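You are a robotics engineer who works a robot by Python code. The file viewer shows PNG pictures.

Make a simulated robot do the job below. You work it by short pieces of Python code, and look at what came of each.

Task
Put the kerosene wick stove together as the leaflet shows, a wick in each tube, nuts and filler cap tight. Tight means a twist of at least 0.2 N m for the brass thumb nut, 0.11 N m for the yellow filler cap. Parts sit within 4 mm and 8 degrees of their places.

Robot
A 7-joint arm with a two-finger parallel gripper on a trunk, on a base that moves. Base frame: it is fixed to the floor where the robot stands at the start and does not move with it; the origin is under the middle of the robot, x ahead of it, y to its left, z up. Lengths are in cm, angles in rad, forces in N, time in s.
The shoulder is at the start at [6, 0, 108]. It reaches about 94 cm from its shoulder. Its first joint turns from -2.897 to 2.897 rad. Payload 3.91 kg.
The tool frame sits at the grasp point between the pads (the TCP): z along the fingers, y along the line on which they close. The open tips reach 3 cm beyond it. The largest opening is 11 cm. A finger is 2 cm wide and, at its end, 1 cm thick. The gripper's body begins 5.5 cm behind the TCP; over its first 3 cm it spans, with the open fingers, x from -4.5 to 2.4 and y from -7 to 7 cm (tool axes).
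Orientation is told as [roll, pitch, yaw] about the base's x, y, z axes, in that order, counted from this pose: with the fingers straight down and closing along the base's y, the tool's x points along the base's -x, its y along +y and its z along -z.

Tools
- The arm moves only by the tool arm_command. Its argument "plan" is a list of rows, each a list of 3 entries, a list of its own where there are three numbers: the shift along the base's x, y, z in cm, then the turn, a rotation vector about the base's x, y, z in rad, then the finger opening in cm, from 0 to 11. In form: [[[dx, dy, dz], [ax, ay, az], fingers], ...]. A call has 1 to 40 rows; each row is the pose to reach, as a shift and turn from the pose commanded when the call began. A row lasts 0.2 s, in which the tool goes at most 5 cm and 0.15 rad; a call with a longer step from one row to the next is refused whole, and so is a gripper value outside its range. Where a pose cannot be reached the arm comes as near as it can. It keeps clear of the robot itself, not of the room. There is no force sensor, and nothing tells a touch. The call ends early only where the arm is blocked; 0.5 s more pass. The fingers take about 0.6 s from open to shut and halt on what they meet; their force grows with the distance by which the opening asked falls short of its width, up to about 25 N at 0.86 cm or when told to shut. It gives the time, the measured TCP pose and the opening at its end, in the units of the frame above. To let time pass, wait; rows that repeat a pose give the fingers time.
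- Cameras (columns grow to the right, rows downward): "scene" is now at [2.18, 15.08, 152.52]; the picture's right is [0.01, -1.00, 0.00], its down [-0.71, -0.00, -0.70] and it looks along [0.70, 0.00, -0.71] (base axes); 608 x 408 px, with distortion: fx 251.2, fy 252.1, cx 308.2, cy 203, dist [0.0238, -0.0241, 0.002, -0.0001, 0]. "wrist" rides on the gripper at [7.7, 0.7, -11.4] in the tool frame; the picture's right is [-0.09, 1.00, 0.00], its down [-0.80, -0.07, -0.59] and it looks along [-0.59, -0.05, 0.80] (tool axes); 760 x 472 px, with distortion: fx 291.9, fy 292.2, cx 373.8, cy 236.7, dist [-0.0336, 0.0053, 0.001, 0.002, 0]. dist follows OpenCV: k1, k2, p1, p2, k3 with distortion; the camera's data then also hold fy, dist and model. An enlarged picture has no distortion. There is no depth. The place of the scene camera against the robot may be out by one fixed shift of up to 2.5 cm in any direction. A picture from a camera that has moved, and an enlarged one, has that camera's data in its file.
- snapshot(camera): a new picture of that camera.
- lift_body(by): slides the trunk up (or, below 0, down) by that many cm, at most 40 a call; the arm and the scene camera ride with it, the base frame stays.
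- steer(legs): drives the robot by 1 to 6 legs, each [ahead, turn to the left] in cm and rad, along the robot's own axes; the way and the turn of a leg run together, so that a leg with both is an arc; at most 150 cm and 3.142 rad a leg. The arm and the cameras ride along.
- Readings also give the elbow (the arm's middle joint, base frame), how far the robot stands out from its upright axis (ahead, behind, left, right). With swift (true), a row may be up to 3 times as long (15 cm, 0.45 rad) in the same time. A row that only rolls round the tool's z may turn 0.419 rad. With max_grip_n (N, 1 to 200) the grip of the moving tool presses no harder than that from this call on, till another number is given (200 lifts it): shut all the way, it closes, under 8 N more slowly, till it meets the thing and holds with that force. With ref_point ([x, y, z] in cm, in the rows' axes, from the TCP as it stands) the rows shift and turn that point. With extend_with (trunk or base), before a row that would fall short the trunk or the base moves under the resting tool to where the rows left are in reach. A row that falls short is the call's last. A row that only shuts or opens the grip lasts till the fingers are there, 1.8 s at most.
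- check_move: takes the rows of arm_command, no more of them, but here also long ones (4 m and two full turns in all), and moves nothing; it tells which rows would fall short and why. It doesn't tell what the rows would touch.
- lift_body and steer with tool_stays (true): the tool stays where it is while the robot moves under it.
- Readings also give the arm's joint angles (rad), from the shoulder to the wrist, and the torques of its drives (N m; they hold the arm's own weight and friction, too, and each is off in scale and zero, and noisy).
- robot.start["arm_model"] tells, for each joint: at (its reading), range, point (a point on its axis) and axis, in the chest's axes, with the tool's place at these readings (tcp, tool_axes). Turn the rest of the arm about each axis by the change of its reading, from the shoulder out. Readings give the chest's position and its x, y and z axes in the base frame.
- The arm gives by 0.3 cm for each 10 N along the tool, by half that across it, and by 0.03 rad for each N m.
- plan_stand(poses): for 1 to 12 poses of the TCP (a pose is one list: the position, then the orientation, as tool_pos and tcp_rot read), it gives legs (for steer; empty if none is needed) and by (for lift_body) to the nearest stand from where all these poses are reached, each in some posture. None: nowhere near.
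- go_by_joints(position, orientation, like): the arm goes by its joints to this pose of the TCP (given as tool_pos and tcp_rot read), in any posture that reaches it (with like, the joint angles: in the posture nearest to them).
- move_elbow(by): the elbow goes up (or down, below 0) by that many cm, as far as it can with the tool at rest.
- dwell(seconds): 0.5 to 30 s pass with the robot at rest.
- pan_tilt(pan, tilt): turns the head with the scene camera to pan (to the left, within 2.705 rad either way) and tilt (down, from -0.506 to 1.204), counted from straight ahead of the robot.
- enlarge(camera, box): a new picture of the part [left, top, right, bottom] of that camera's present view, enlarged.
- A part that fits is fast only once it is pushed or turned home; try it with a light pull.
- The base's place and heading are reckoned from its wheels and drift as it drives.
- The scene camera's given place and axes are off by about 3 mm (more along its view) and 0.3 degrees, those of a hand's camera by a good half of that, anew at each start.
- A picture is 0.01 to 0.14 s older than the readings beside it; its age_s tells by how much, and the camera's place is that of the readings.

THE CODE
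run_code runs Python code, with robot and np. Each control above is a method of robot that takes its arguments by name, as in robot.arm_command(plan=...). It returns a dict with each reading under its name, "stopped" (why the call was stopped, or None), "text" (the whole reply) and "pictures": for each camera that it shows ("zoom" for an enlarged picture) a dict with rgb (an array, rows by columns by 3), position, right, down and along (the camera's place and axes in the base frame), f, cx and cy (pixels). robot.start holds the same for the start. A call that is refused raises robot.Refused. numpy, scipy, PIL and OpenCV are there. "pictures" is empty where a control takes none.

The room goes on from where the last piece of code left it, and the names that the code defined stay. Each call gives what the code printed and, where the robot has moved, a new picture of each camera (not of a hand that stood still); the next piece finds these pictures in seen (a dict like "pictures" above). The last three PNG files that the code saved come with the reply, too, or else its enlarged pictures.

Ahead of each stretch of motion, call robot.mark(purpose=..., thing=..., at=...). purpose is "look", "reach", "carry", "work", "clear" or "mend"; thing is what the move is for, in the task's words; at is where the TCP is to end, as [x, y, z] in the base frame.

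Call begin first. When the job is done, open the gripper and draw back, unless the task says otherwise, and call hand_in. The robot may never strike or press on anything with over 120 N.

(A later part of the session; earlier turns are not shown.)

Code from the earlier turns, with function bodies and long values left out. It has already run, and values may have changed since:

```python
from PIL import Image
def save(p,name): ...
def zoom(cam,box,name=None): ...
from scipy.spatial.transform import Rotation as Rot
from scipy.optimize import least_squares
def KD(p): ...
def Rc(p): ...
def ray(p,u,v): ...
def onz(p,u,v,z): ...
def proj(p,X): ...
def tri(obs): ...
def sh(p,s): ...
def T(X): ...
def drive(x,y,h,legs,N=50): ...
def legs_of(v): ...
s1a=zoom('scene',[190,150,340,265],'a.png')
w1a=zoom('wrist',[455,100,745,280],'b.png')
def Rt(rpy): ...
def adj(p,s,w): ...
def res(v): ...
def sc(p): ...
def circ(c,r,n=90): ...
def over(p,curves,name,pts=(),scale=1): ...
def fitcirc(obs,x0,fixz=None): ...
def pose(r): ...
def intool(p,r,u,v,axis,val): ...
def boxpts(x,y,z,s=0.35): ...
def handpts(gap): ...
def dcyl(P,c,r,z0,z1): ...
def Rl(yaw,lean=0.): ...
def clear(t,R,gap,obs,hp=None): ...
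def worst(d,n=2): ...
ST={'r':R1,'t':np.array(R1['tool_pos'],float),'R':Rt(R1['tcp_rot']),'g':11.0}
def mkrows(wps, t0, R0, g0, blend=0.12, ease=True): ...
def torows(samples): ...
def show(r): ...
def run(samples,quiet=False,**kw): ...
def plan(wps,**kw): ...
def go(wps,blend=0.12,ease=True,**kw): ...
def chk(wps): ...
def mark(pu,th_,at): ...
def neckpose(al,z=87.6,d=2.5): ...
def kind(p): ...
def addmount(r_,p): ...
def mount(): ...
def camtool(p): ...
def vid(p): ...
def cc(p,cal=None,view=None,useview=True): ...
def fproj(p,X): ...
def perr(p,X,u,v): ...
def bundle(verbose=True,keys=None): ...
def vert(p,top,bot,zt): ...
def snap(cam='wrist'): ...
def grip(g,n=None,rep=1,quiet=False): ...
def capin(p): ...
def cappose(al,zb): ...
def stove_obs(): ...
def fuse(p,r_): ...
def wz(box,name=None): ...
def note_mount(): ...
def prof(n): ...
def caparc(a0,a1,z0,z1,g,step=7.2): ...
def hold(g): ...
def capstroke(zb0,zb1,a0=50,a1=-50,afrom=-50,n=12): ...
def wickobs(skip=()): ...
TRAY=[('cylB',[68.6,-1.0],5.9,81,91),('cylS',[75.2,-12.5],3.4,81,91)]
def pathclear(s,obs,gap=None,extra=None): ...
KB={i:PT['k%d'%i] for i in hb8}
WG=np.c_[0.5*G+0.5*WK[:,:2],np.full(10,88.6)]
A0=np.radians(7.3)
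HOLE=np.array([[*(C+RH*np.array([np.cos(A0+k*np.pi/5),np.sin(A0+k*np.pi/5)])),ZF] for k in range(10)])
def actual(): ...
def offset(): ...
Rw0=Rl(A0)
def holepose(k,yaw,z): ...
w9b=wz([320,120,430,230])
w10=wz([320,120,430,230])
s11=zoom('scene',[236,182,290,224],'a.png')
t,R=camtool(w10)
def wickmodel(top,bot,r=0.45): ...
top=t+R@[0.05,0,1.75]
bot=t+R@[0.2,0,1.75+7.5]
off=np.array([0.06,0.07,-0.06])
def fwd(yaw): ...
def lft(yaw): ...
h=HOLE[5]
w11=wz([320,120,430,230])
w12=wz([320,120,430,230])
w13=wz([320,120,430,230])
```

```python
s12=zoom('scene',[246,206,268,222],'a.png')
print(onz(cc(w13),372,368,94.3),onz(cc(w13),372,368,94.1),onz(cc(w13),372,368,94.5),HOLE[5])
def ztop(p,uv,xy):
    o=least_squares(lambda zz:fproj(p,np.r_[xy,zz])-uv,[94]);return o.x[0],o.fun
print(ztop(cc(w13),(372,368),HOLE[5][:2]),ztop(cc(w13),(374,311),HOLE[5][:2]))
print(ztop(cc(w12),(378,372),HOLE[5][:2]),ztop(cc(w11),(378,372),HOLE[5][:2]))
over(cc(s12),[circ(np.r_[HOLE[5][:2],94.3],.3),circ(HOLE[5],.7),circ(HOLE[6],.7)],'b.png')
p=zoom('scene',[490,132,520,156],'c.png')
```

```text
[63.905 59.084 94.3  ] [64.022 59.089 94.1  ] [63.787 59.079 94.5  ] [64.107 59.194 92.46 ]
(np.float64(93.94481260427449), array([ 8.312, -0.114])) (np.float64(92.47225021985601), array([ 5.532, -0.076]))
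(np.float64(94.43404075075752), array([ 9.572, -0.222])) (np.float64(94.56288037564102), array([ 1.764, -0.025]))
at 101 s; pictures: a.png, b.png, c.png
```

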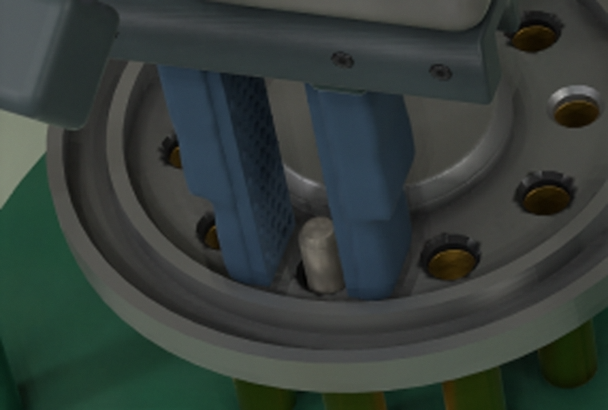

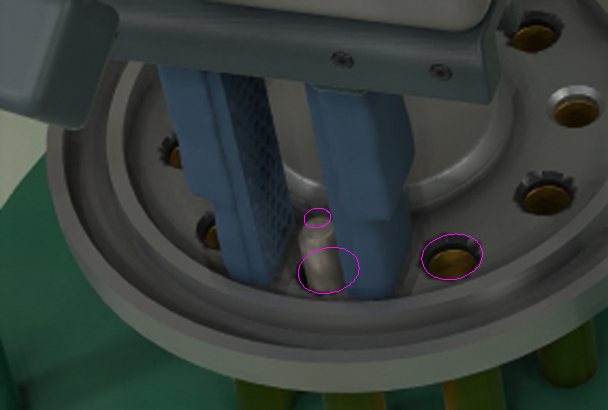

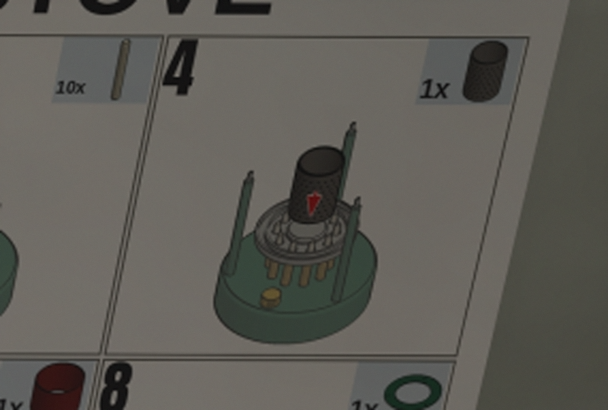

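```python
hp=handpts(1.6)
posts=[o for o in stove_obs() if o[0][:4] in('post','stud')]
for k in range(10):
    nb=[('nb',HOLE[j][:2],0.47,92,94.1) for j in((k+1)%10,(k-1)%10)]
    row=[]
    for yaw in np.arange(-0.9,0.91,0.15):
        t=np.r_[HOLE[k][:2],96.35]
        row.append('%.1f/%.2f'%(worst(clear(t,Rl(yaw),1.6,posts,hp),1)[0][1],worst(clear(t,Rl(yaw),1.6,nb,{'f':hp['fing']}),1)[0][1]))
    print(k,' '.join(row))
print(np.arange(-0.9,0.91,0.15))
```

```text
0 -0.7/0.37 -0.6/0.27 -0.7/0.34 -0.3/0.49 0.1/0.56 0.4/0.58 0.6/0.53 0.6/0.42 0.6/0.28 0.3/0.30 0.0/0.47 -0.5/0.73 -0.5/0.95
1 0.6/1.21 1.1/1.08 1.1/0.89 1.2/0.65 1.1/0.41 1.2/0.28 1.8/0.31 1.5/0.46 1.0/0.55 0.3/0.58 -0.5/0.55 -0.6/0.44 -0.1/0.30
2 2.0/1.06 1.1/1.19 0.9/1.34 0.9/1.39 0.9/1.24 0.9/1.11 1.2/0.93 2.0/0.70 2.2/0.45 1.4/0.29 1.0/0.29 1.0/0.44 1.3/0.54
3 0.9/0.27 0.9/0.35 0.9/0.56 0.9/0.82 1.0/1.03 1.3/1.17 1.1/1.31 0.4/1.43 -0.2/1.26 -0.5/1.14 -0.7/0.97 -0.7/0.75 -0.7/0.49
4 0.9/0.58 0.9/0.58 1.2/0.51 1.4/0.40 0.7/0.27 -0.1/0.32 -0.6/0.52 -0.3/0.77 -0.2/0.99 -0.2/1.15 -0.4/1.28 -0.7/1.45 -0.6/1.29
5 1.4/0.37 1.3/0.27 0.9/0.34 1.2/0.49 1.8/0.56 1.9/0.58 2.2/0.53 2.3/0.42 2.1/0.28 1.8/0.30 1.6/0.47 1.0/0.73 0.9/0.95
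6 -0.6/1.21 -0.6/1.08 -0.6/0.89 -0.5/0.65 -0.3/0.41 -0.2/0.28 -0.2/0.31 -0.3/0.46 -0.6/0.55 0.2/0.58 1.0/0.55 1.5/0.44 2.0/0.30
7 -0.6/1.06 -0.7/1.19 -0.6/1.34 -0.6/1.39 -0.7/1.24 -0.7/1.11 -0.1/0.93 0.6/0.70 1.3/0.45 1.7/0.29 1.4/0.29 0.9/0.44 0.9/0.54
8 1.4/0.27 1.4/0.35 1.2/0.56 0.9/0.82 1.1/1.03 1.6/1.17 2.4/1.31 3.1/1.43 2.2/1.26 1.3/1.14 0.9/0.97 0.9/0.75 0.9/0.49
9 0.5/0.58 0.2/0.58 -0.2/0.51 -0.6/0.40 -0.2/0.27 0.5/0.32 1.1/0.52 1.6/0.77 1.9/0.99 2.0/1.15 1.2/1.28 1.2/1.45 1.1/1.29
[-0.9  -0.75 -0.6  -0.45 -0.3  -0.15  0.    0.15  0.3   0.45  0.6   0.75  0.9 ]
at 101 s; pictures: none, as the robot has not moved
```

```python
YAW={0:0.12,1:0.05,2:0.2,3:-0.15,4:-0.55,6:0.72,7:0.35,8:0.15,9:0.3}
ORDER=[(5,1),(1,7),(6,4),(2,6),(7,0),(3,2),(8,3),(4,8),(9,9)]
TAKEN=[0];FILLED=[5]
VIA=np.array([71.3,50.0])
wickpts=boxpts((-.5,.5),(-.5,.5),(3,9.7),.5)
def allobs(skip=()): return stove_obs()+wickobs(list(TAKEN)+list(skip))+TRAY+[('in%d'%j,HOLE[j][:2],0.47,92,94.1) for j in FILLED]
offb=np.array([0.0,-0.02,-0.14]);offs=np.array([0.05,0.04,-0.1])
def to_wick(i,k):
    yaw=float(np.clip(YAW[k],-0.1,0.45));R=Rl(yaw);p0=ST['t'];g=np.r_[WG[i][:2],90.4]-offb
    wps=[(np.r_[p0[:2],101.3],None,1.6,2.6),(np.r_[VIA,102.5],Rot.from_matrix([ST['R'],R]).mean().as_matrix(),2.0),(np.r_[g[:2]+[0.6,2.5],98],R,2.5),(np.r_[g[:2],94.8],R,2.5,2.8),(g,R,2.5,1.7)]
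    s=plan(wps,blend=0.14);return s,g
def to_hole(i,k,dx=0.1,stop=False):
    R=Rl(YAW[k]);p0=ST['t'];h=np.r_[HOLE[k][:2],0]-offs;d=dx*fwd(YAW[k])
    wps=[(np.r_[p0[:2],95],None,0,2.2),(np.r_[p0[:2]+[0.8,2.5],101.5],None,0),(np.r_[VIA,105.5],R,0),(h+d+[0,0,105.0],R,0,3.0),(h+d+[0,0,103.0],R,0,1.3)]
    if not stop: wps+=[(h+d+[0,0,101],R,0,0.9),(h+d*0.4+[0,0,96.6],R,0,1.5)]
    return plan(wps,blend=0.14)
def minclear(s,obs,**kw):
    c=pathclear(s,obs,**kw);return sorted(c,key=lambda x:x[1])[:3]
i,k=ORDER[0]
s,g=to_wick(i,k);print(len(s),minclear(s[2:],allobs([i])))
mark('reach','wick',g)
r=run(s+[(s[-1][0],s[-1][1],0)],max_grip_n=10)
note_mount();wg=wz([320,120,430,230])
over(cc(wg),[circ(KB[i],.55)],'a.png')
s=to_hole(i,k,stop=True);print(len(s),minclear(s[3:],allobs([i]),gap=1,extra=wickpts))
```

```text
19 [('fing-wick6', 1.47), ('fing-wick6', 1.47), ('fing-wick6', 1.47)]
t 106.8 tcp [59.53 26.89 90.47] rot [0.002, -0.001, 0.053] gap 0.87 | err [-0.065  0.055 -0.07 ] [ 0.002 -0.001  0.003] stop None
   q [0.84, 0.644, 1.005, 2.34, 2.173, -0.661, -1.997] tau [0.37, -9.88, 3.42, -2.78, 0.03, -0.04, 0.02] chest z 108.09
19 [('held-plate', 0.05), ('held-plate', 0.16), ('held-plate', 0.73)]
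at 107 s; pictures: scene, wrist, a.png
```

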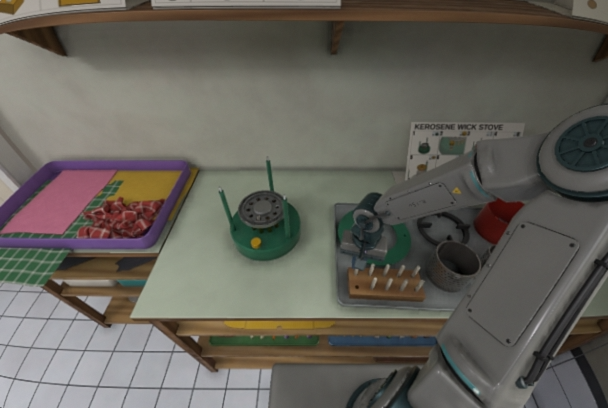

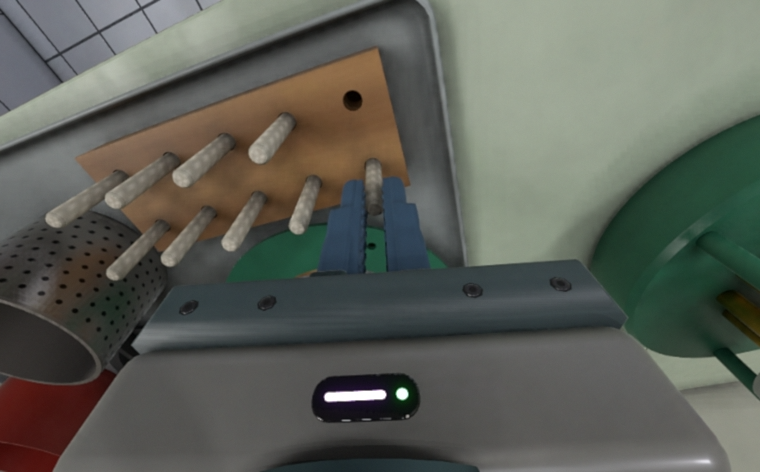

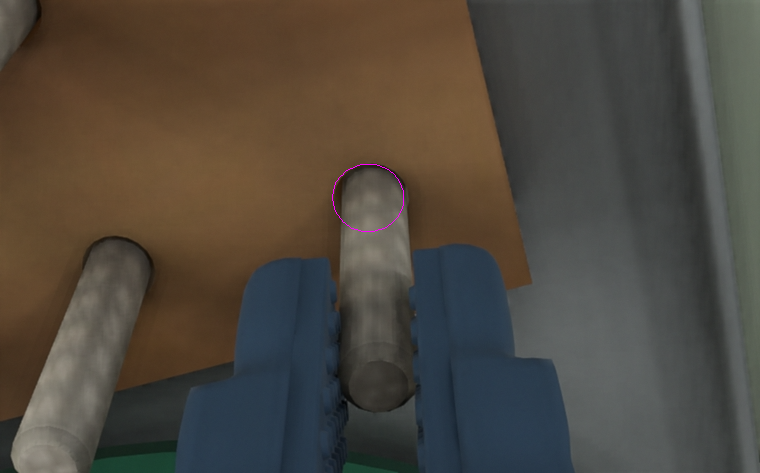

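```python
TAKEN.append(i)
mark('carry','wick',np.r_[HOLE[k][:2],96.6])
r=run(to_hole(i,k,dx=0.05,stop=True))
note_mount();wh=wz([320,120,430,230]);t,R=camtool(wh);print(t-np.r_[HOLE[k][:2],0])
over(cc(wh),[circ(h,.55) for h in HOLE]+[circ(np.r_[HOLE[k][:2],t[2]-9.6+.25],.46)],'a.png')
sh_=zoom('scene',[236,182,290,224]);over(cc(sh_),[circ(h,.55) for h in HOLE]+[circ(np.r_[HOLE[k][:2],t[2]-9.6+.25],.46)],'b.png',scale=1.3)
```

```text
t 110.9 tcp [ 72.    62.94 103.14] rot [-0.003, 0.002, 0.055] gap 0.87 | err [-0.035  0.036  0.04 ] [-0.003  0.002  0.005] stop None
   q [-0.086, 1.038, 0.997, 1.012, 2.325, -1.443, -2.023] tau [0.84, -19.25, 4.84, -3.59, 0.09, 0.1, 0.08] chest z 108.12
[ -0.036   0.01  103.157]
at 111 s; pictures: scene, wrist, a.png, b.png
```

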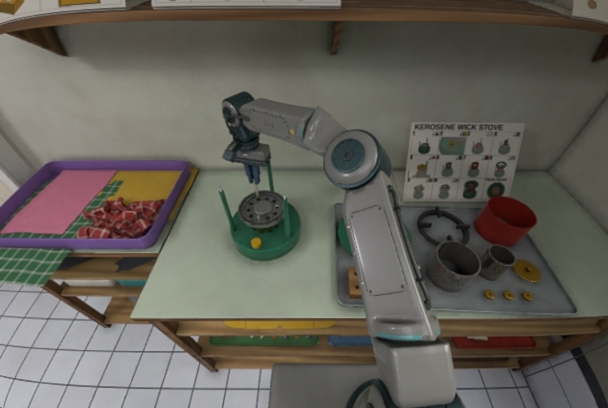

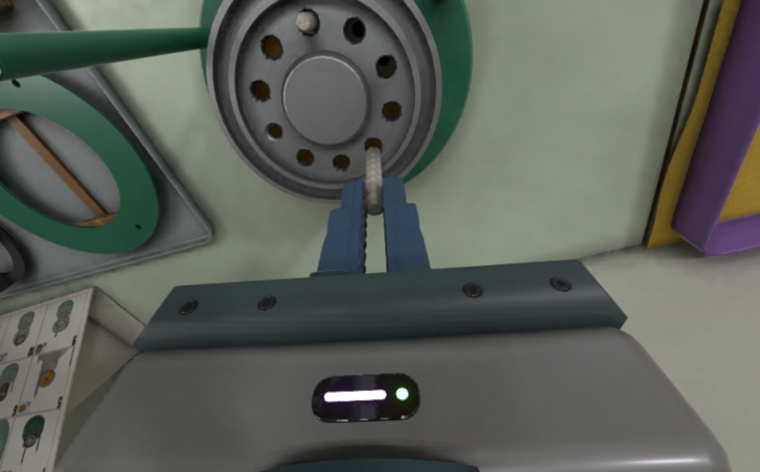

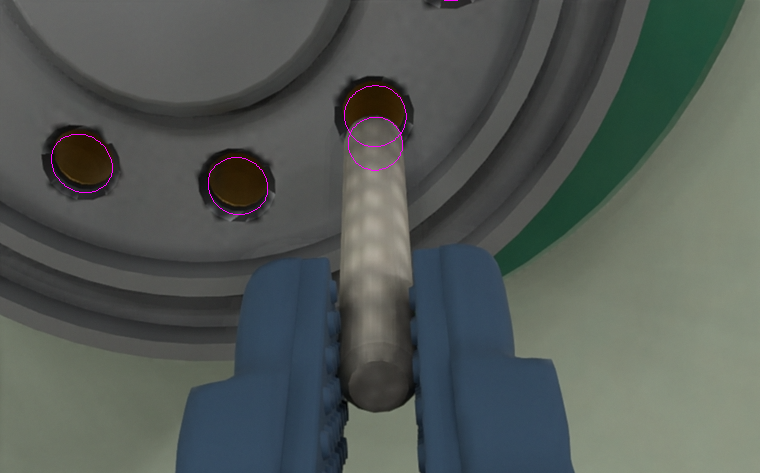

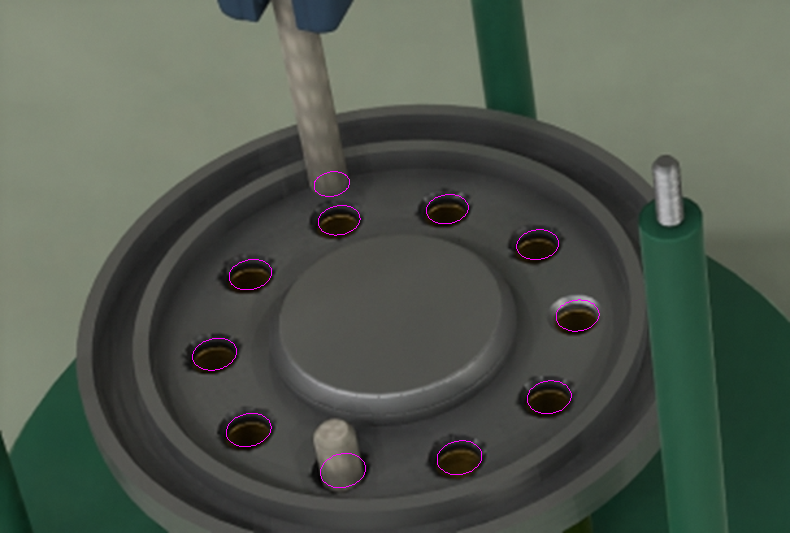

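```python
h=np.r_[HOLE[k][:2],0]-offs;R=Rl(YAW[k]);d=0.05*fwd(YAW[k])
mark('work','wick',np.r_[HOLE[k][:2],96.6])
r=go([(h+d+[0,0,101],R,0,0.9),(h+d*.4+[0,0,96.6],R,0,1.5)])
note_mount();wi=wz([320,120,430,230]);save(wi,'a.png')
```

```text
t 112.7 tcp [71.95 63.   96.57] rot [-0.003, 0.004, 0.055] gap 0.87 | err [-0.055  0.097 -0.13 ] [-0.003  0.004  0.005] stop None
   q [-0.082, 1.093, 0.939, 1.089, 2.311, -1.319, -1.995] tau [-0.49, -18.91, 4.91, -4.02, -0.13, 0.11, -0.02] chest z 108.08
at 113 s; pictures: scene, wrist, a.png
```

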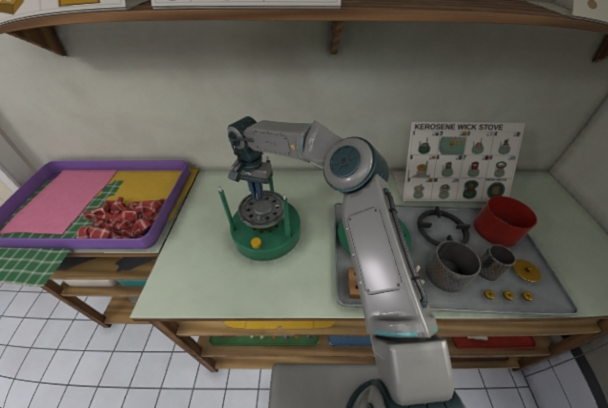

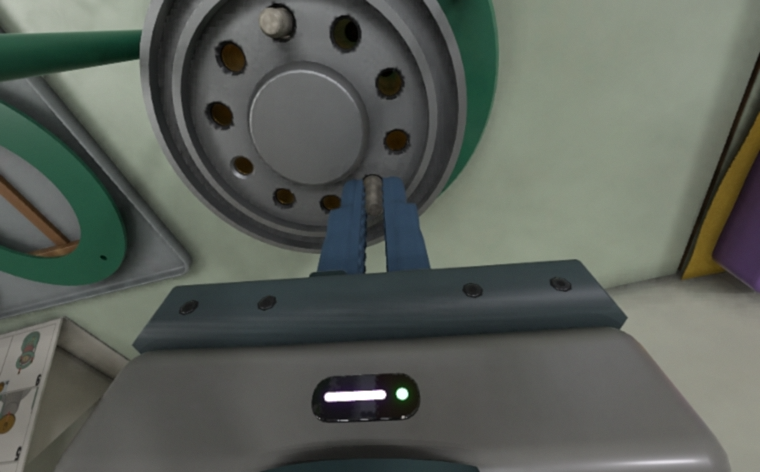

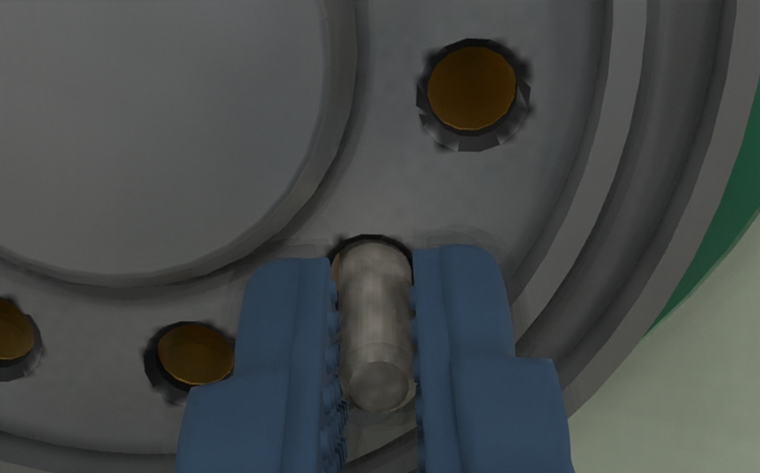

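```python
def nearedge(p):
    a=p['rgb'][110:240,366:384].astype(float).mean(1);sat=(a[:,0]-a[:,2])/(a[:,0]+1)
    for v in range(len(a)-6):
        if (sat[v:v+6]<0.33).all() and a[v,1]>45: return v+110
print(nearedge(w9b),camtool(w9b)[0][2],nearedge(wg),camtool(wg)[0][2])
V0=np.mean([nearedge(w9b)+25*(camtool(w9b)[0][2]-90.4)+0.17/0.019,nearedge(wg)+25*(camtool(wg)[0][2]-90.4)-0.03/0.019])
CUR=[k]
def cycle(n):
    i,k=ORDER[n]
    FILLED.append(CUR[0])
    mark('clear','wick',np.r_[ST['t'][:2],101.3])
    run(hold(1.6),quiet=True)
    rel=wz([320,120,430,230])
    s,g=to_wick(i,k);c=minclear(s[2:],allobs([i]));assert c[0][1]>0.3,c
    mark('reach','wick',g)
    r=run(s+[(s[-1][0],s[-1][1],0)],max_grip_n=10);assert not r['stopped'] and 0.78<r['finger_gap']<1.0
    note_mount();wg=wz([320,120,430,230]);sv=zoom('scene',[236,182,290,224])
    v=nearedge(wg);dx=float(np.clip(-0.019*(v+25*(camtool(wg)[0][2]-90.4)-V0),-0.3,0.3));print('edge',v,'dx',round(dx,2))
    TAKEN.append(i)
    s=to_hole(i,k,dx=dx)
    c=minclear(s[3:],[o for o in allobs([i]) if o[0] not in('plate','tank')],gap=1,extra=wickpts);assert c[0][1]>0.3,c
    mark('carry','wick',np.r_[HOLE[k][:2],96.6])
    r=run(s);CUR[0]=k
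    note_mount();wi=wz([320,120,430,230])
    Image.fromarray(np.hstack([x['rgb'][80:460,230:530] for x in(rel,wg,wi)]).astype(np.uint8)).save('a.png');save(sv,'b.png')
cycle(1)
```

```text
162 90.34782973167044 168 90.44969447713437
t 118.7 tcp [56.83 21.75 90.47] rot [0.001, 0.005, 0.348] gap 0.88 | err [ 0.166  0.094 -0.07 ] [-0.001  0.005 -0.002] stop None
   q [1.082, 0.648, 1.119, 2.457, 2.086, -0.67, -2.311] tau [0.16, -8.84, 3.36, -2.36, 0.01, -0.07, 0.01] chest z 108.12
edge 155 dx 0.22
t 123.9 tcp [67.81 55.22 96.6 ] rot [0.0, -0.004, 0.347] gap 0.88 | err [-0.045 -0.02  -0.1  ] [ 0.001 -0.004 -0.003] stop None
   q [0.168, 0.96, 1.056, 1.527, 2.26, -1.183, -2.149] tau [-1.66, -15.49, 5.72, -2.62, 0.71, 0.08, 0.09] chest z 107.98
at 124 s; pictures: scene, wrist, a.png, b.png
```

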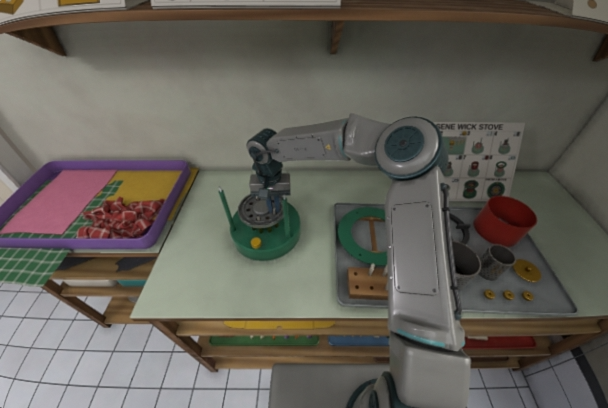

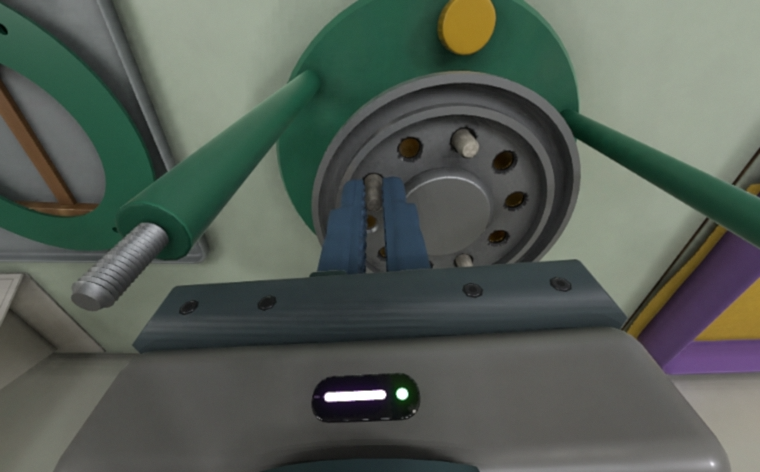

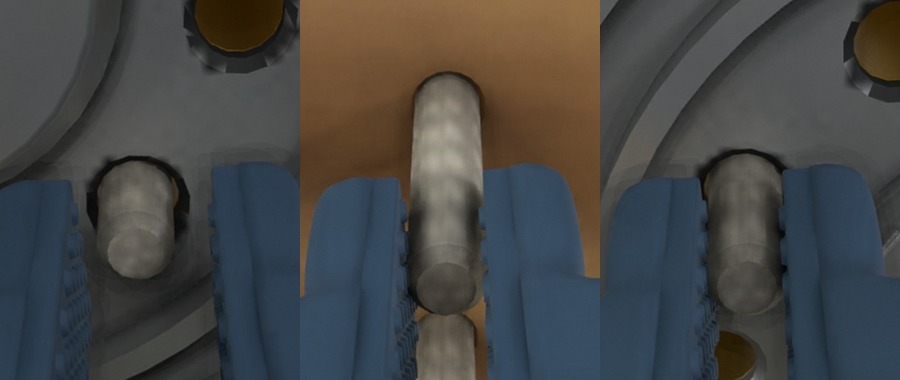

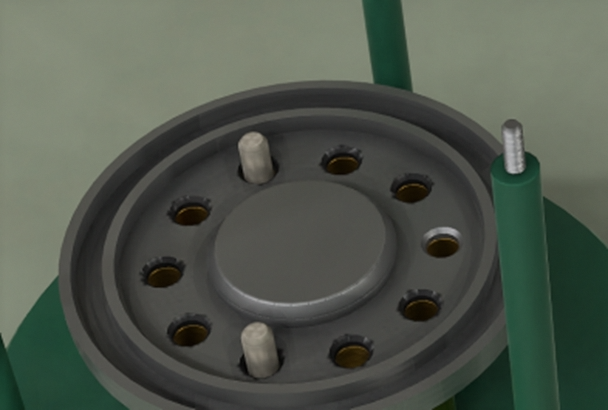

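```python
VW={}
VW['h7']=note_mount();VW['h7post']=wz([50,170,230,320]);save(VW['h7post'],'c.png')
cycle(2)
VW['h4']=note_mount()
```

```text
t 129.2 tcp [60.59 22.69 90.53] rot [-0.001, 0.003, -0.098] gap 0.89 | err [-0.063 -0.055 -0.01 ] [-0.001  0.003  0.002] stop None
   q [0.953, 0.639, 0.997, 2.335, 2.19, -0.663, -1.979] tau [0.26, -9.77, 3.43, -2.64, -0.02, -0.03, 0.02] chest z 107.98
edge 169 dx -0.05
t 134.6 tcp [64.54 61.94 96.58] rot [-0.002, -0.001, -0.549] gap 0.89 | err [-0.03  -0.024 -0.12 ] [-0.002  0.     0.001] stop None
   q [-0.068, 0.932, 0.883, 1.407, 2.396, -1.155, -1.253] tau [0.03, -17.07, 4.64, -3.9, -0.1, 0.09, 0.04] chest z 108.02
at 135 s; pictures: scene, wrist, c.png, a.png, b.png
```

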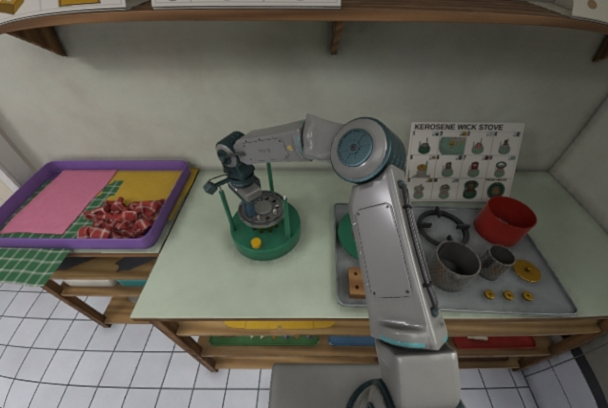

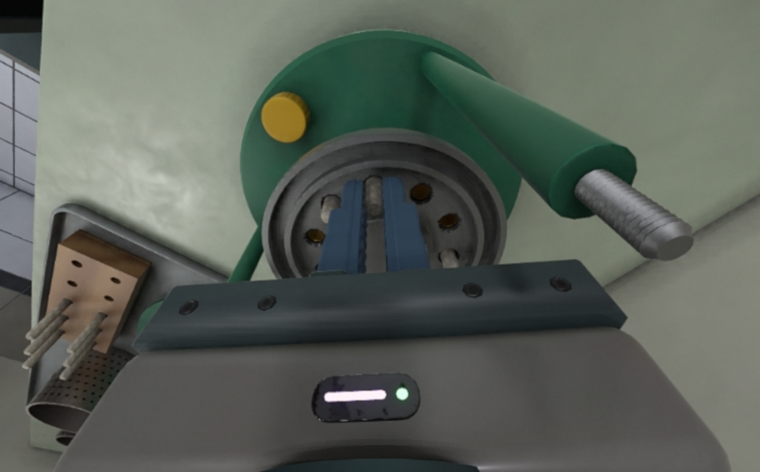

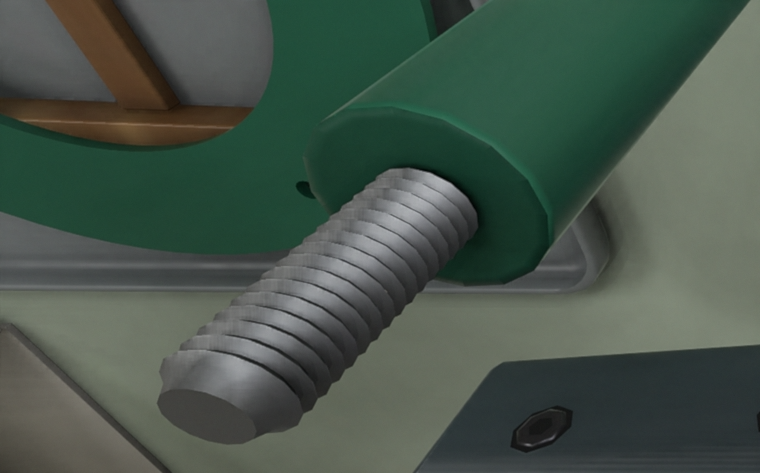

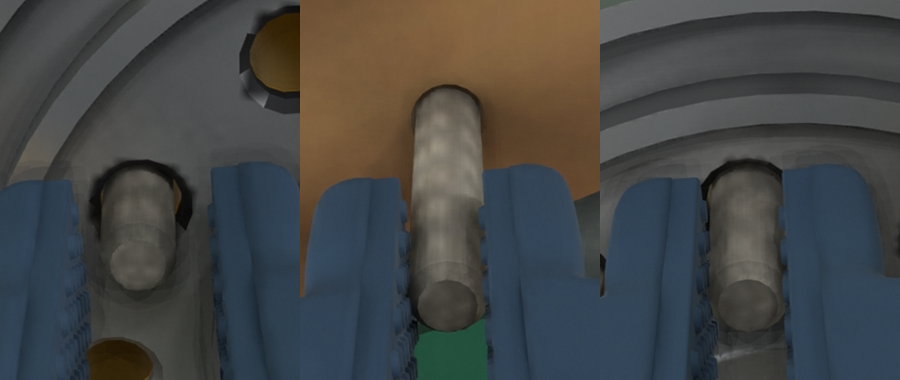

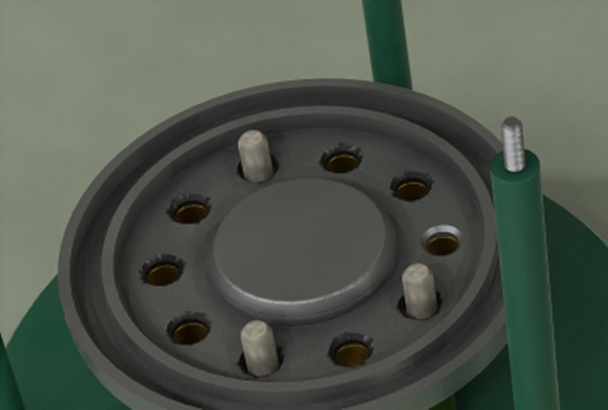

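```python
VW['h4post']=wz([520,120,720,280]);save(VW['h4post'],'c.png')
cycle(3)
VW['h6']=note_mount()
```

```text
t 141.2 tcp [57.67 17.49 90.4 ] rot [-0.002, -0.002, 0.449] gap 0.91 | err [ 0.001 -0.091 -0.14 ] [-0.001 -0.003 -0.001] stop None
   q [1.25, 0.709, 1.175, 2.447, 2.019, -0.731, -2.492] tau [0.46, -9.37, 3.69, -2.26, -0.09, 0.0, 0.02] chest z 107.99
edge 165 dx 0.05
t 146.6 tcp [65.46 56.67 96.64] rot [-0.001, 0.006, 0.719] gap 0.9 | err [ 0.17   0.079 -0.06 ] [-0.005  0.004 -0.001] stop None
   q [0.164, 1.004, 1.14, 1.555, 2.19, -1.223, -2.426] tau [-0.24, -15.36, 5.69, -3.05, -0.07, 0.11, 0.05] chest z 108.05
at 147 s; pictures: scene, wrist, c.png, a.png, b.png
```

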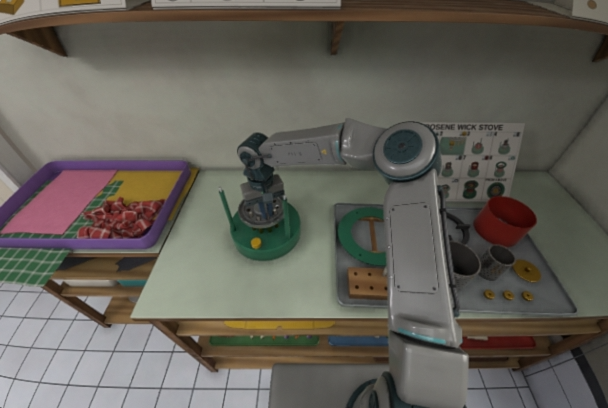

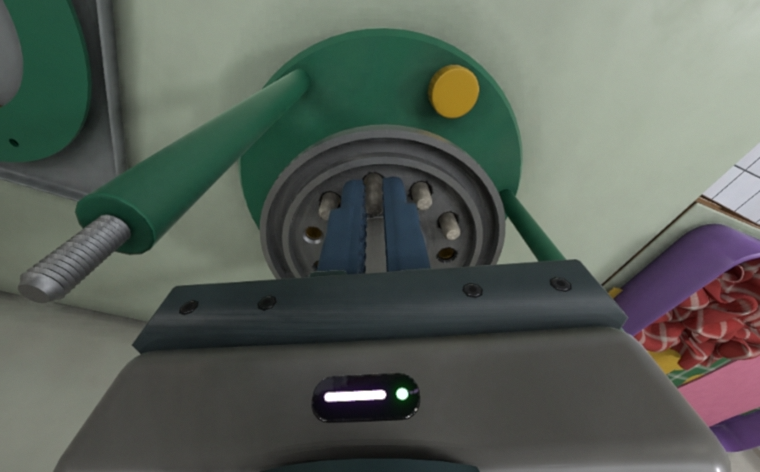

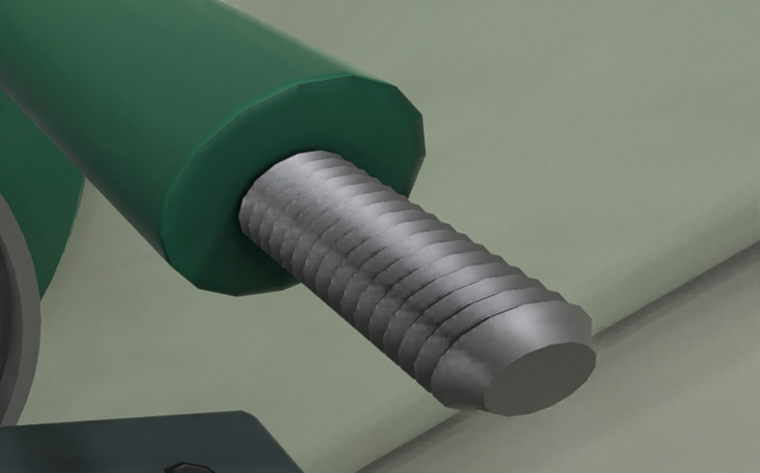

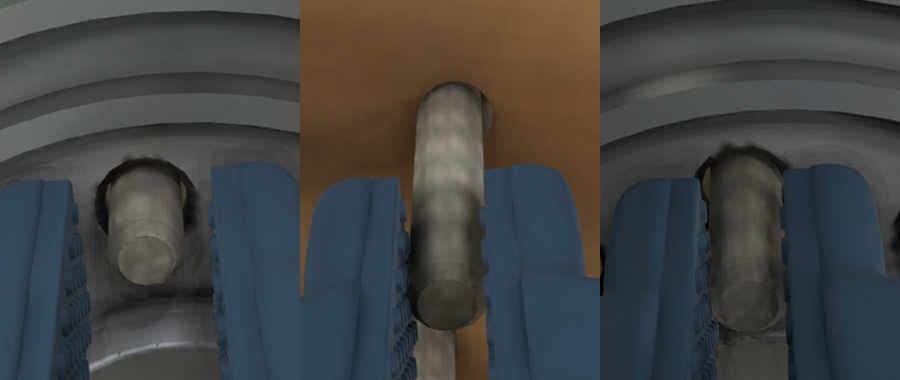

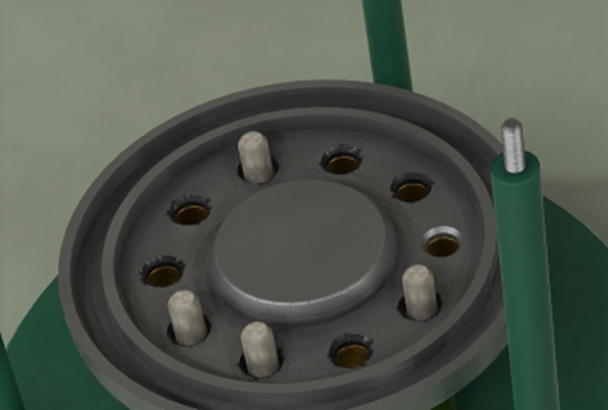

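```python
VW['h6post']=wz([10,170,190,320]);save(VW['h6post'],'c.png')
p=cc(VW['h4post']);Xs=tri([(p,541,379),(cc(w1a),706,402),(cc(s1a),142,134)]);print(Xs)
sho=[(163,235),(180,180),(230,120),(300,82),(352,73),(397,86),(421,115),(425,153),(238,296),(198,287),(168,263)]
print([fitcirc([(p,sho)],[62.3,68.2,.8],zz) for zz in (103.1,103.2,103.3)])
cycle(4)
VW['h0']=note_mount()
```

```text
(array([ 62.218,  68.168, 105.061]), [0.053750322243155936, 0.02157251128701538, 0.05595372861014353])
[(array([62.516, 68.281,  0.746]), np.float64(0.0181441520951251)), (array([62.427, 68.243,  0.731]), np.float64(0.01775746725856797)), (array([62.337, 68.206,  0.715]), np.float64(0.017370782510052418))]
t 152.6 tcp [61.85 18.67 90.59] rot [0.0, 0.006, 0.125] gap 0.86 | err [0.157 0.012 0.05 ] [-0.001  0.006  0.005] stop None
   q [1.119, 0.71, 1.077, 2.313, 2.124, -0.74, -2.265] tau [0.23, -10.21, 3.87, -2.56, -0.03, -0.01, 0.05] chest z 107.97
edge 160 dx 0.08
t 157.9 tcp [73.35 60.29 96.65] rot [-0.001, 0.001, 0.123] gap 0.86 | err [ 0.115 -0.04  -0.05 ] [-0.001  0.001  0.003] stop None
   q [-0.003, 1.087, 0.983, 1.147, 2.276, -1.311, -2.072] tau [0.72, -18.71, 5.09, -3.59, -0.07, 0.06, -0.01] chest z 108.0
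at 158 s; pictures: scene, wrist, c.png, a.png, b.png
```

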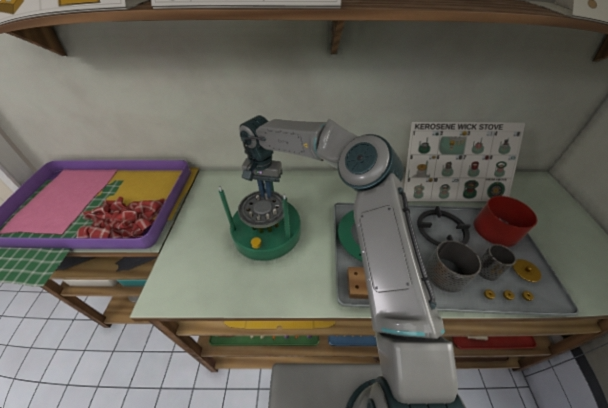

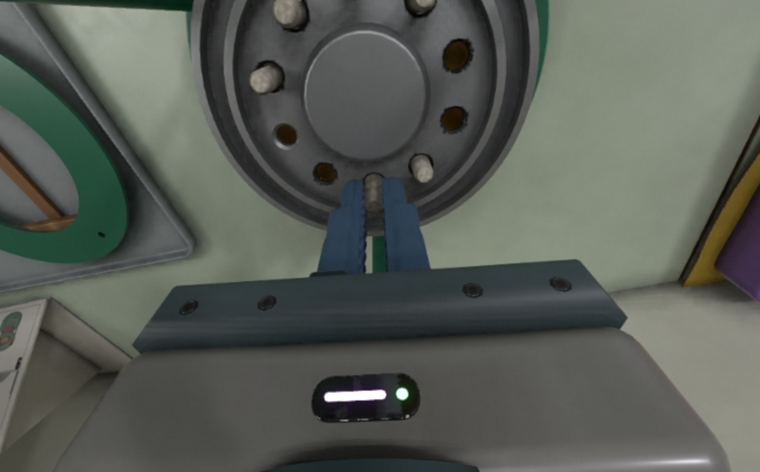

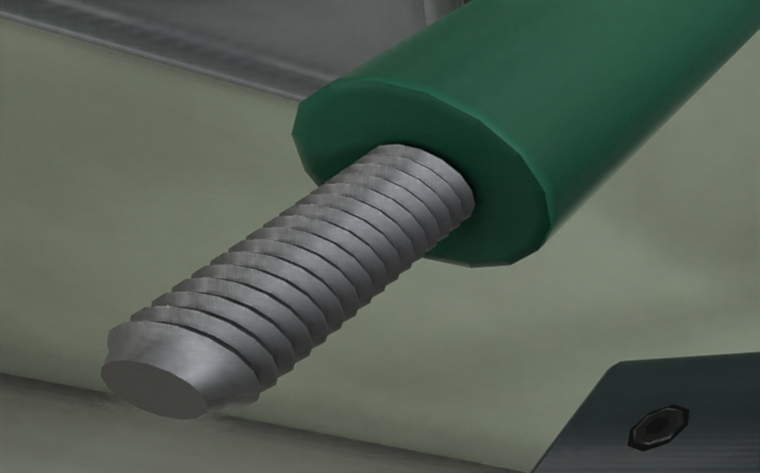

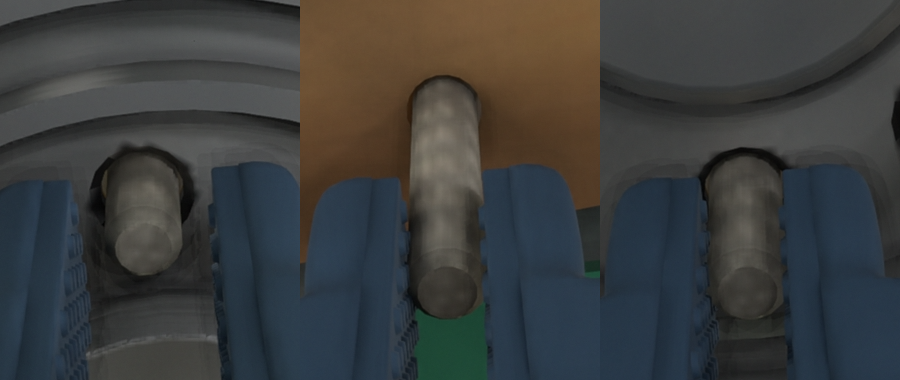

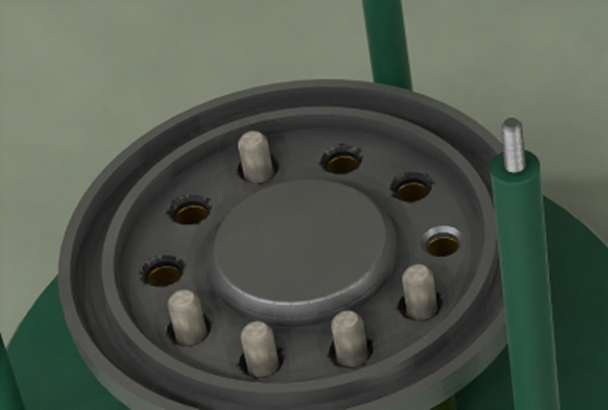

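```python
cycle(5)
VW['h2']=note_mount()
```

```text
t 164.1 tcp [58.73 13.45 90.49] rot [0.001, 0.0, 0.199] gap 0.9 | err [ 0.019 -0.035 -0.05 ] [ 0.001  0.    -0.001] stop None
   q [1.33, 0.688, 1.124, 2.41, 2.072, -0.709, -2.421] tau [0.83, -9.23, 3.78, -2.6, -0.05, -0.1, -0.02] chest z 107.99
edge 164 dx 0.06
t 169.9 tcp [69.54 64.38 96.8 ] rot [0.0, 0.0, 0.199] gap 0.89 | err [0.03  0.105 0.1  ] [ 0.     0.    -0.001] stop None
   q [-0.086, 1.1, 1.002, 1.138, 2.257, -1.321, -2.059] tau [0.03, -18.73, 5.07, -3.41, 0.04, 0.15, 0.09] chest z 108.0
at 170 s; pictures: scene, wrist, a.png, b.png
```

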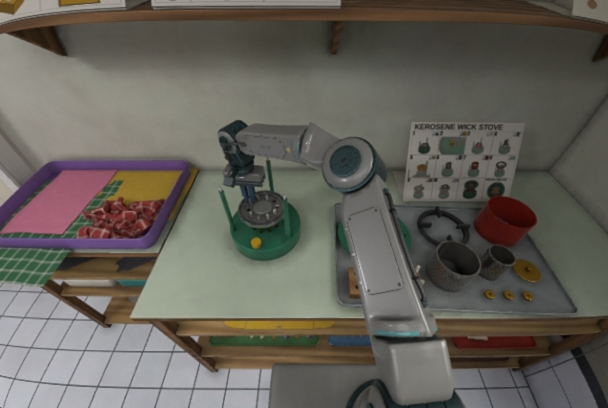

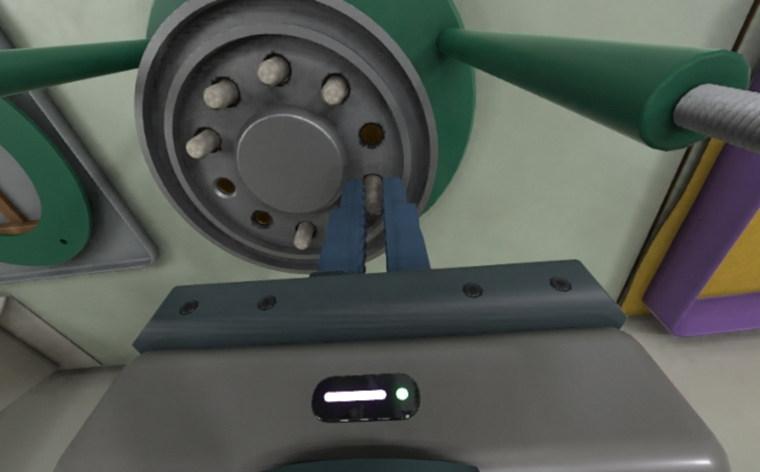

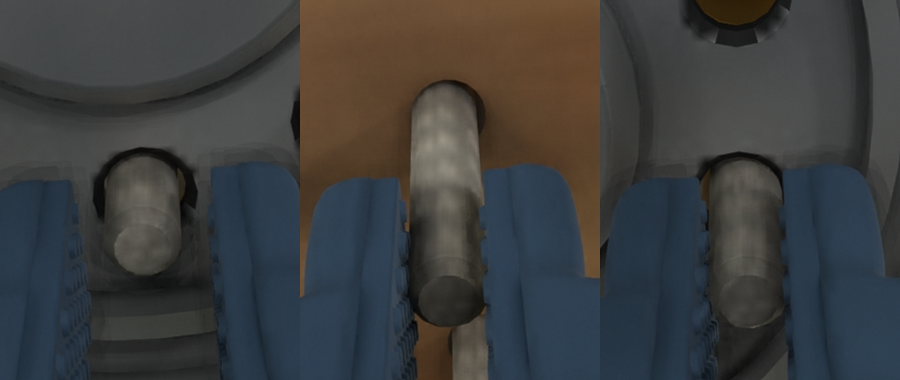

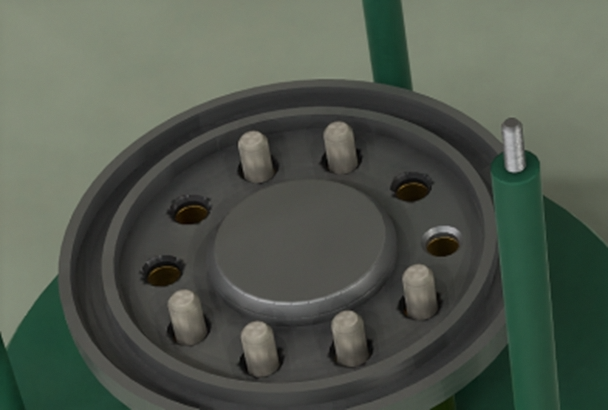

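```python
cycle(6)
VW['h3']=note_mount()
```

```text
t 176.0 tcp [62.71 14.59 90.59] rot [-0.003, -0.001, -0.098] gap 0.9 | err [ 0.009 -0.006  0.05 ] [-0.003 -0.001  0.002] stop None
   q [1.192, 0.695, 1.038, 2.29, 2.15, -0.721, -2.18] tau [0.73, -10.17, 3.97, -2.82, 0.05, -0.13, 0.0] chest z 107.97
edge 168 dx -0.08
t 181.7 tcp [66.64 63.9  96.62] rot [-0.005, 0.006, -0.144] gap 0.89 | err [ 0.011 -0.012 -0.08 ] [-0.004  0.007  0.006] stop None
   q [-0.087, 1.033, 0.958, 1.255, 2.314, -1.26, -1.667] tau [0.1, -17.7, 4.93, -3.55, -0.14, 0.23, 0.08] chest z 108.02
at 182 s; pictures: scene, wrist, a.png, b.png
```

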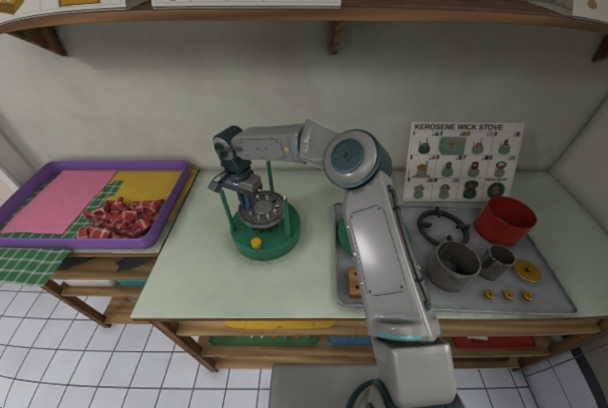

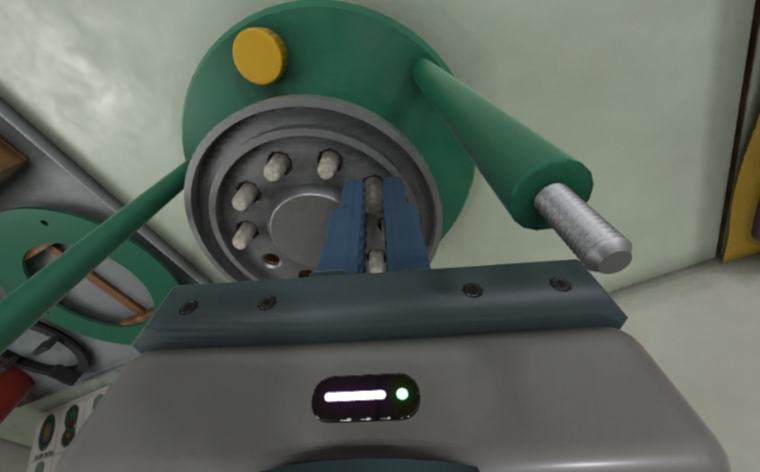

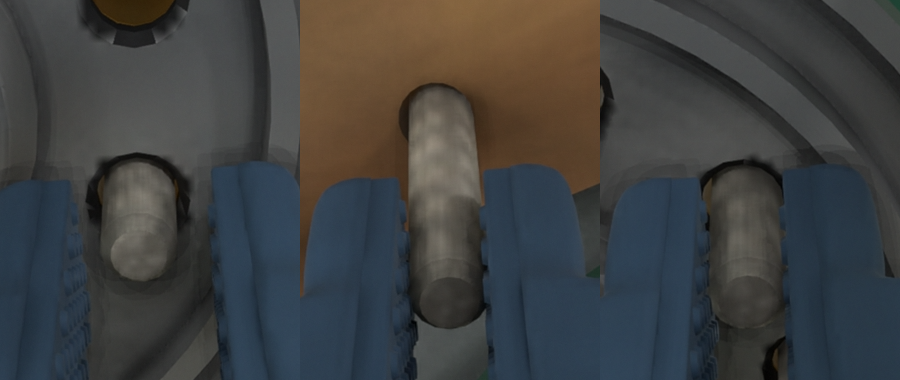

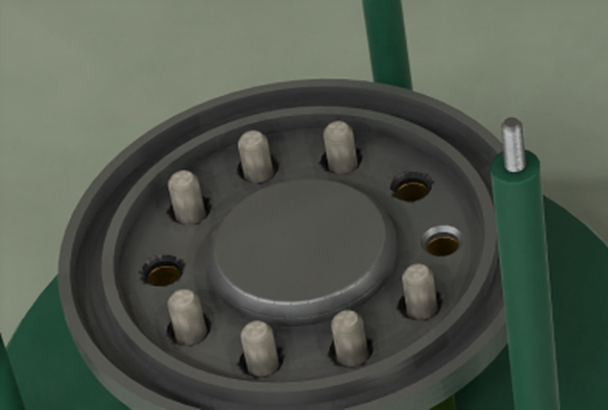

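```python
VW['h3post']=wz([490,130,670,290])
cycle(7)
VW['h8']=note_mount()
```

```text
t 188.6 tcp [59.7   9.42 90.41] rot [-0.001, 0.001, 0.152] gap 0.89 | err [-0.017  0.007 -0.13 ] [-0.001  0.001  0.002] stop None
   q [1.431, 0.73, 1.129, 2.36, 2.063, -0.754, -2.494] tau [0.2, -9.88, 4.05, -2.46, -0.03, -0.01, 0.04] chest z 107.99
edge 162 dx 0.12
t 194.0 tcp [70.59 55.7  96.87] rot [-0.001, -0.001, 0.152] gap 0.92 | err [-0.056  0.121  0.17 ] [-0.001 -0.001  0.002] stop None
   q [0.143, 0.997, 1.03, 1.417, 2.267, -1.218, -2.026] tau [0.45, -16.7, 5.09, -3.84, -0.17, 0.05, 0.04] chest z 108.03
at 194 s; pictures: scene, wrist, a.png, b.png
```

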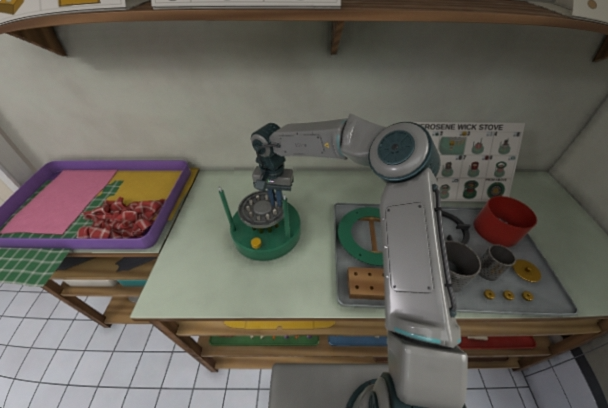

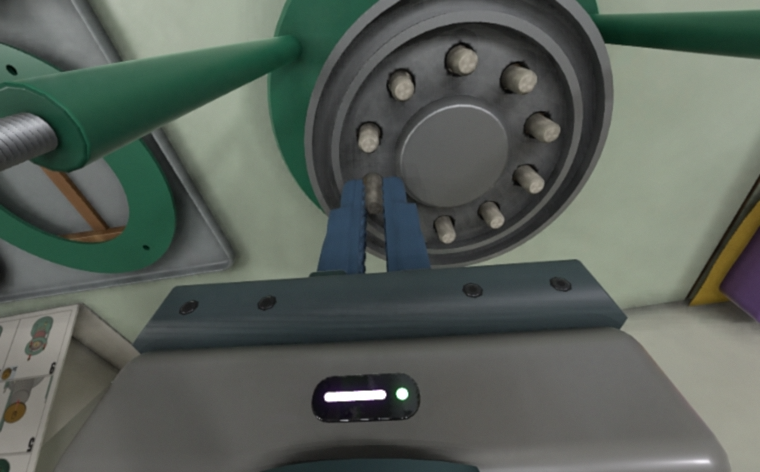

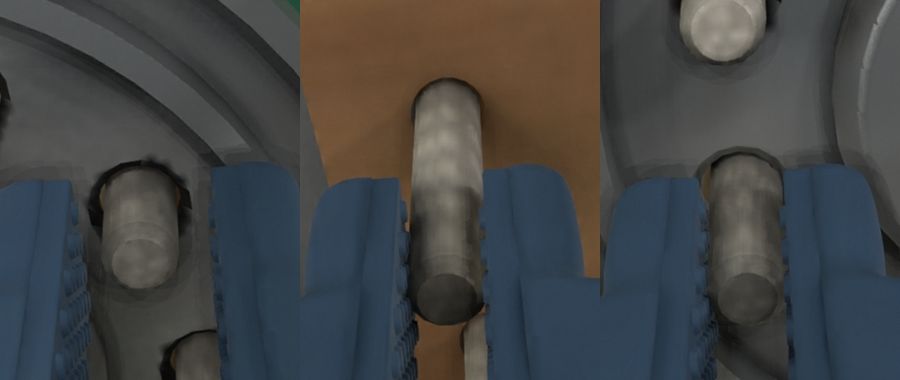

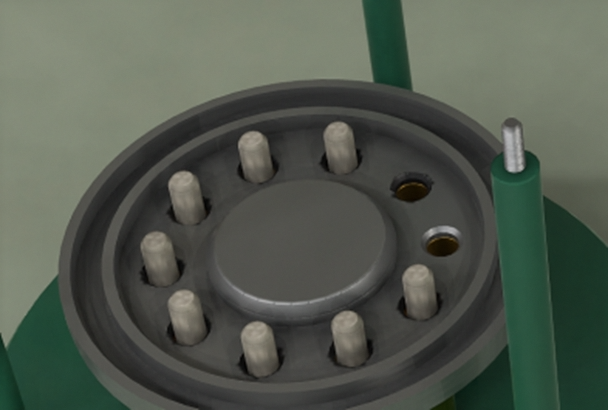

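```python
VW['h8ring']=wz([0,30,250,290])
cycle(8)
VW['h9']=note_mount()
VW['h9plate']=wz([250,0,620,260]);save(VW['h9plate'],'c.png')
```

```text
t 200.4 tcp [63.69 10.49 90.54] rot [-0.001, 0.006, 0.302] gap 0.9 | err [-0.085  0.008  0.   ] [-0.003  0.005  0.002] stop None
   q [1.354, 0.824, 1.147, 2.238, 2.054, -0.857, -2.627] tau [0.32, -11.54, 4.62, -2.17, -0.12, 0.09, 0.09] chest z 108.02
edge 164 dx 0.02
t 205.8 tcp [72.58 57.58 96.63] rot [-0.001, 0.001, 0.302] gap 0.9 | err [-0.103  0.051 -0.07 ] [-0.001  0.001  0.002] stop None
   q [0.099, 1.08, 1.07, 1.276, 2.21, -1.302, -2.197] tau [-0.06, -18.26, 5.86, -3.03, 0.23, 0.15, 0.09] chest z 107.99
at 206 s; pictures: scene, wrist, a.png, b.png, c.png
```

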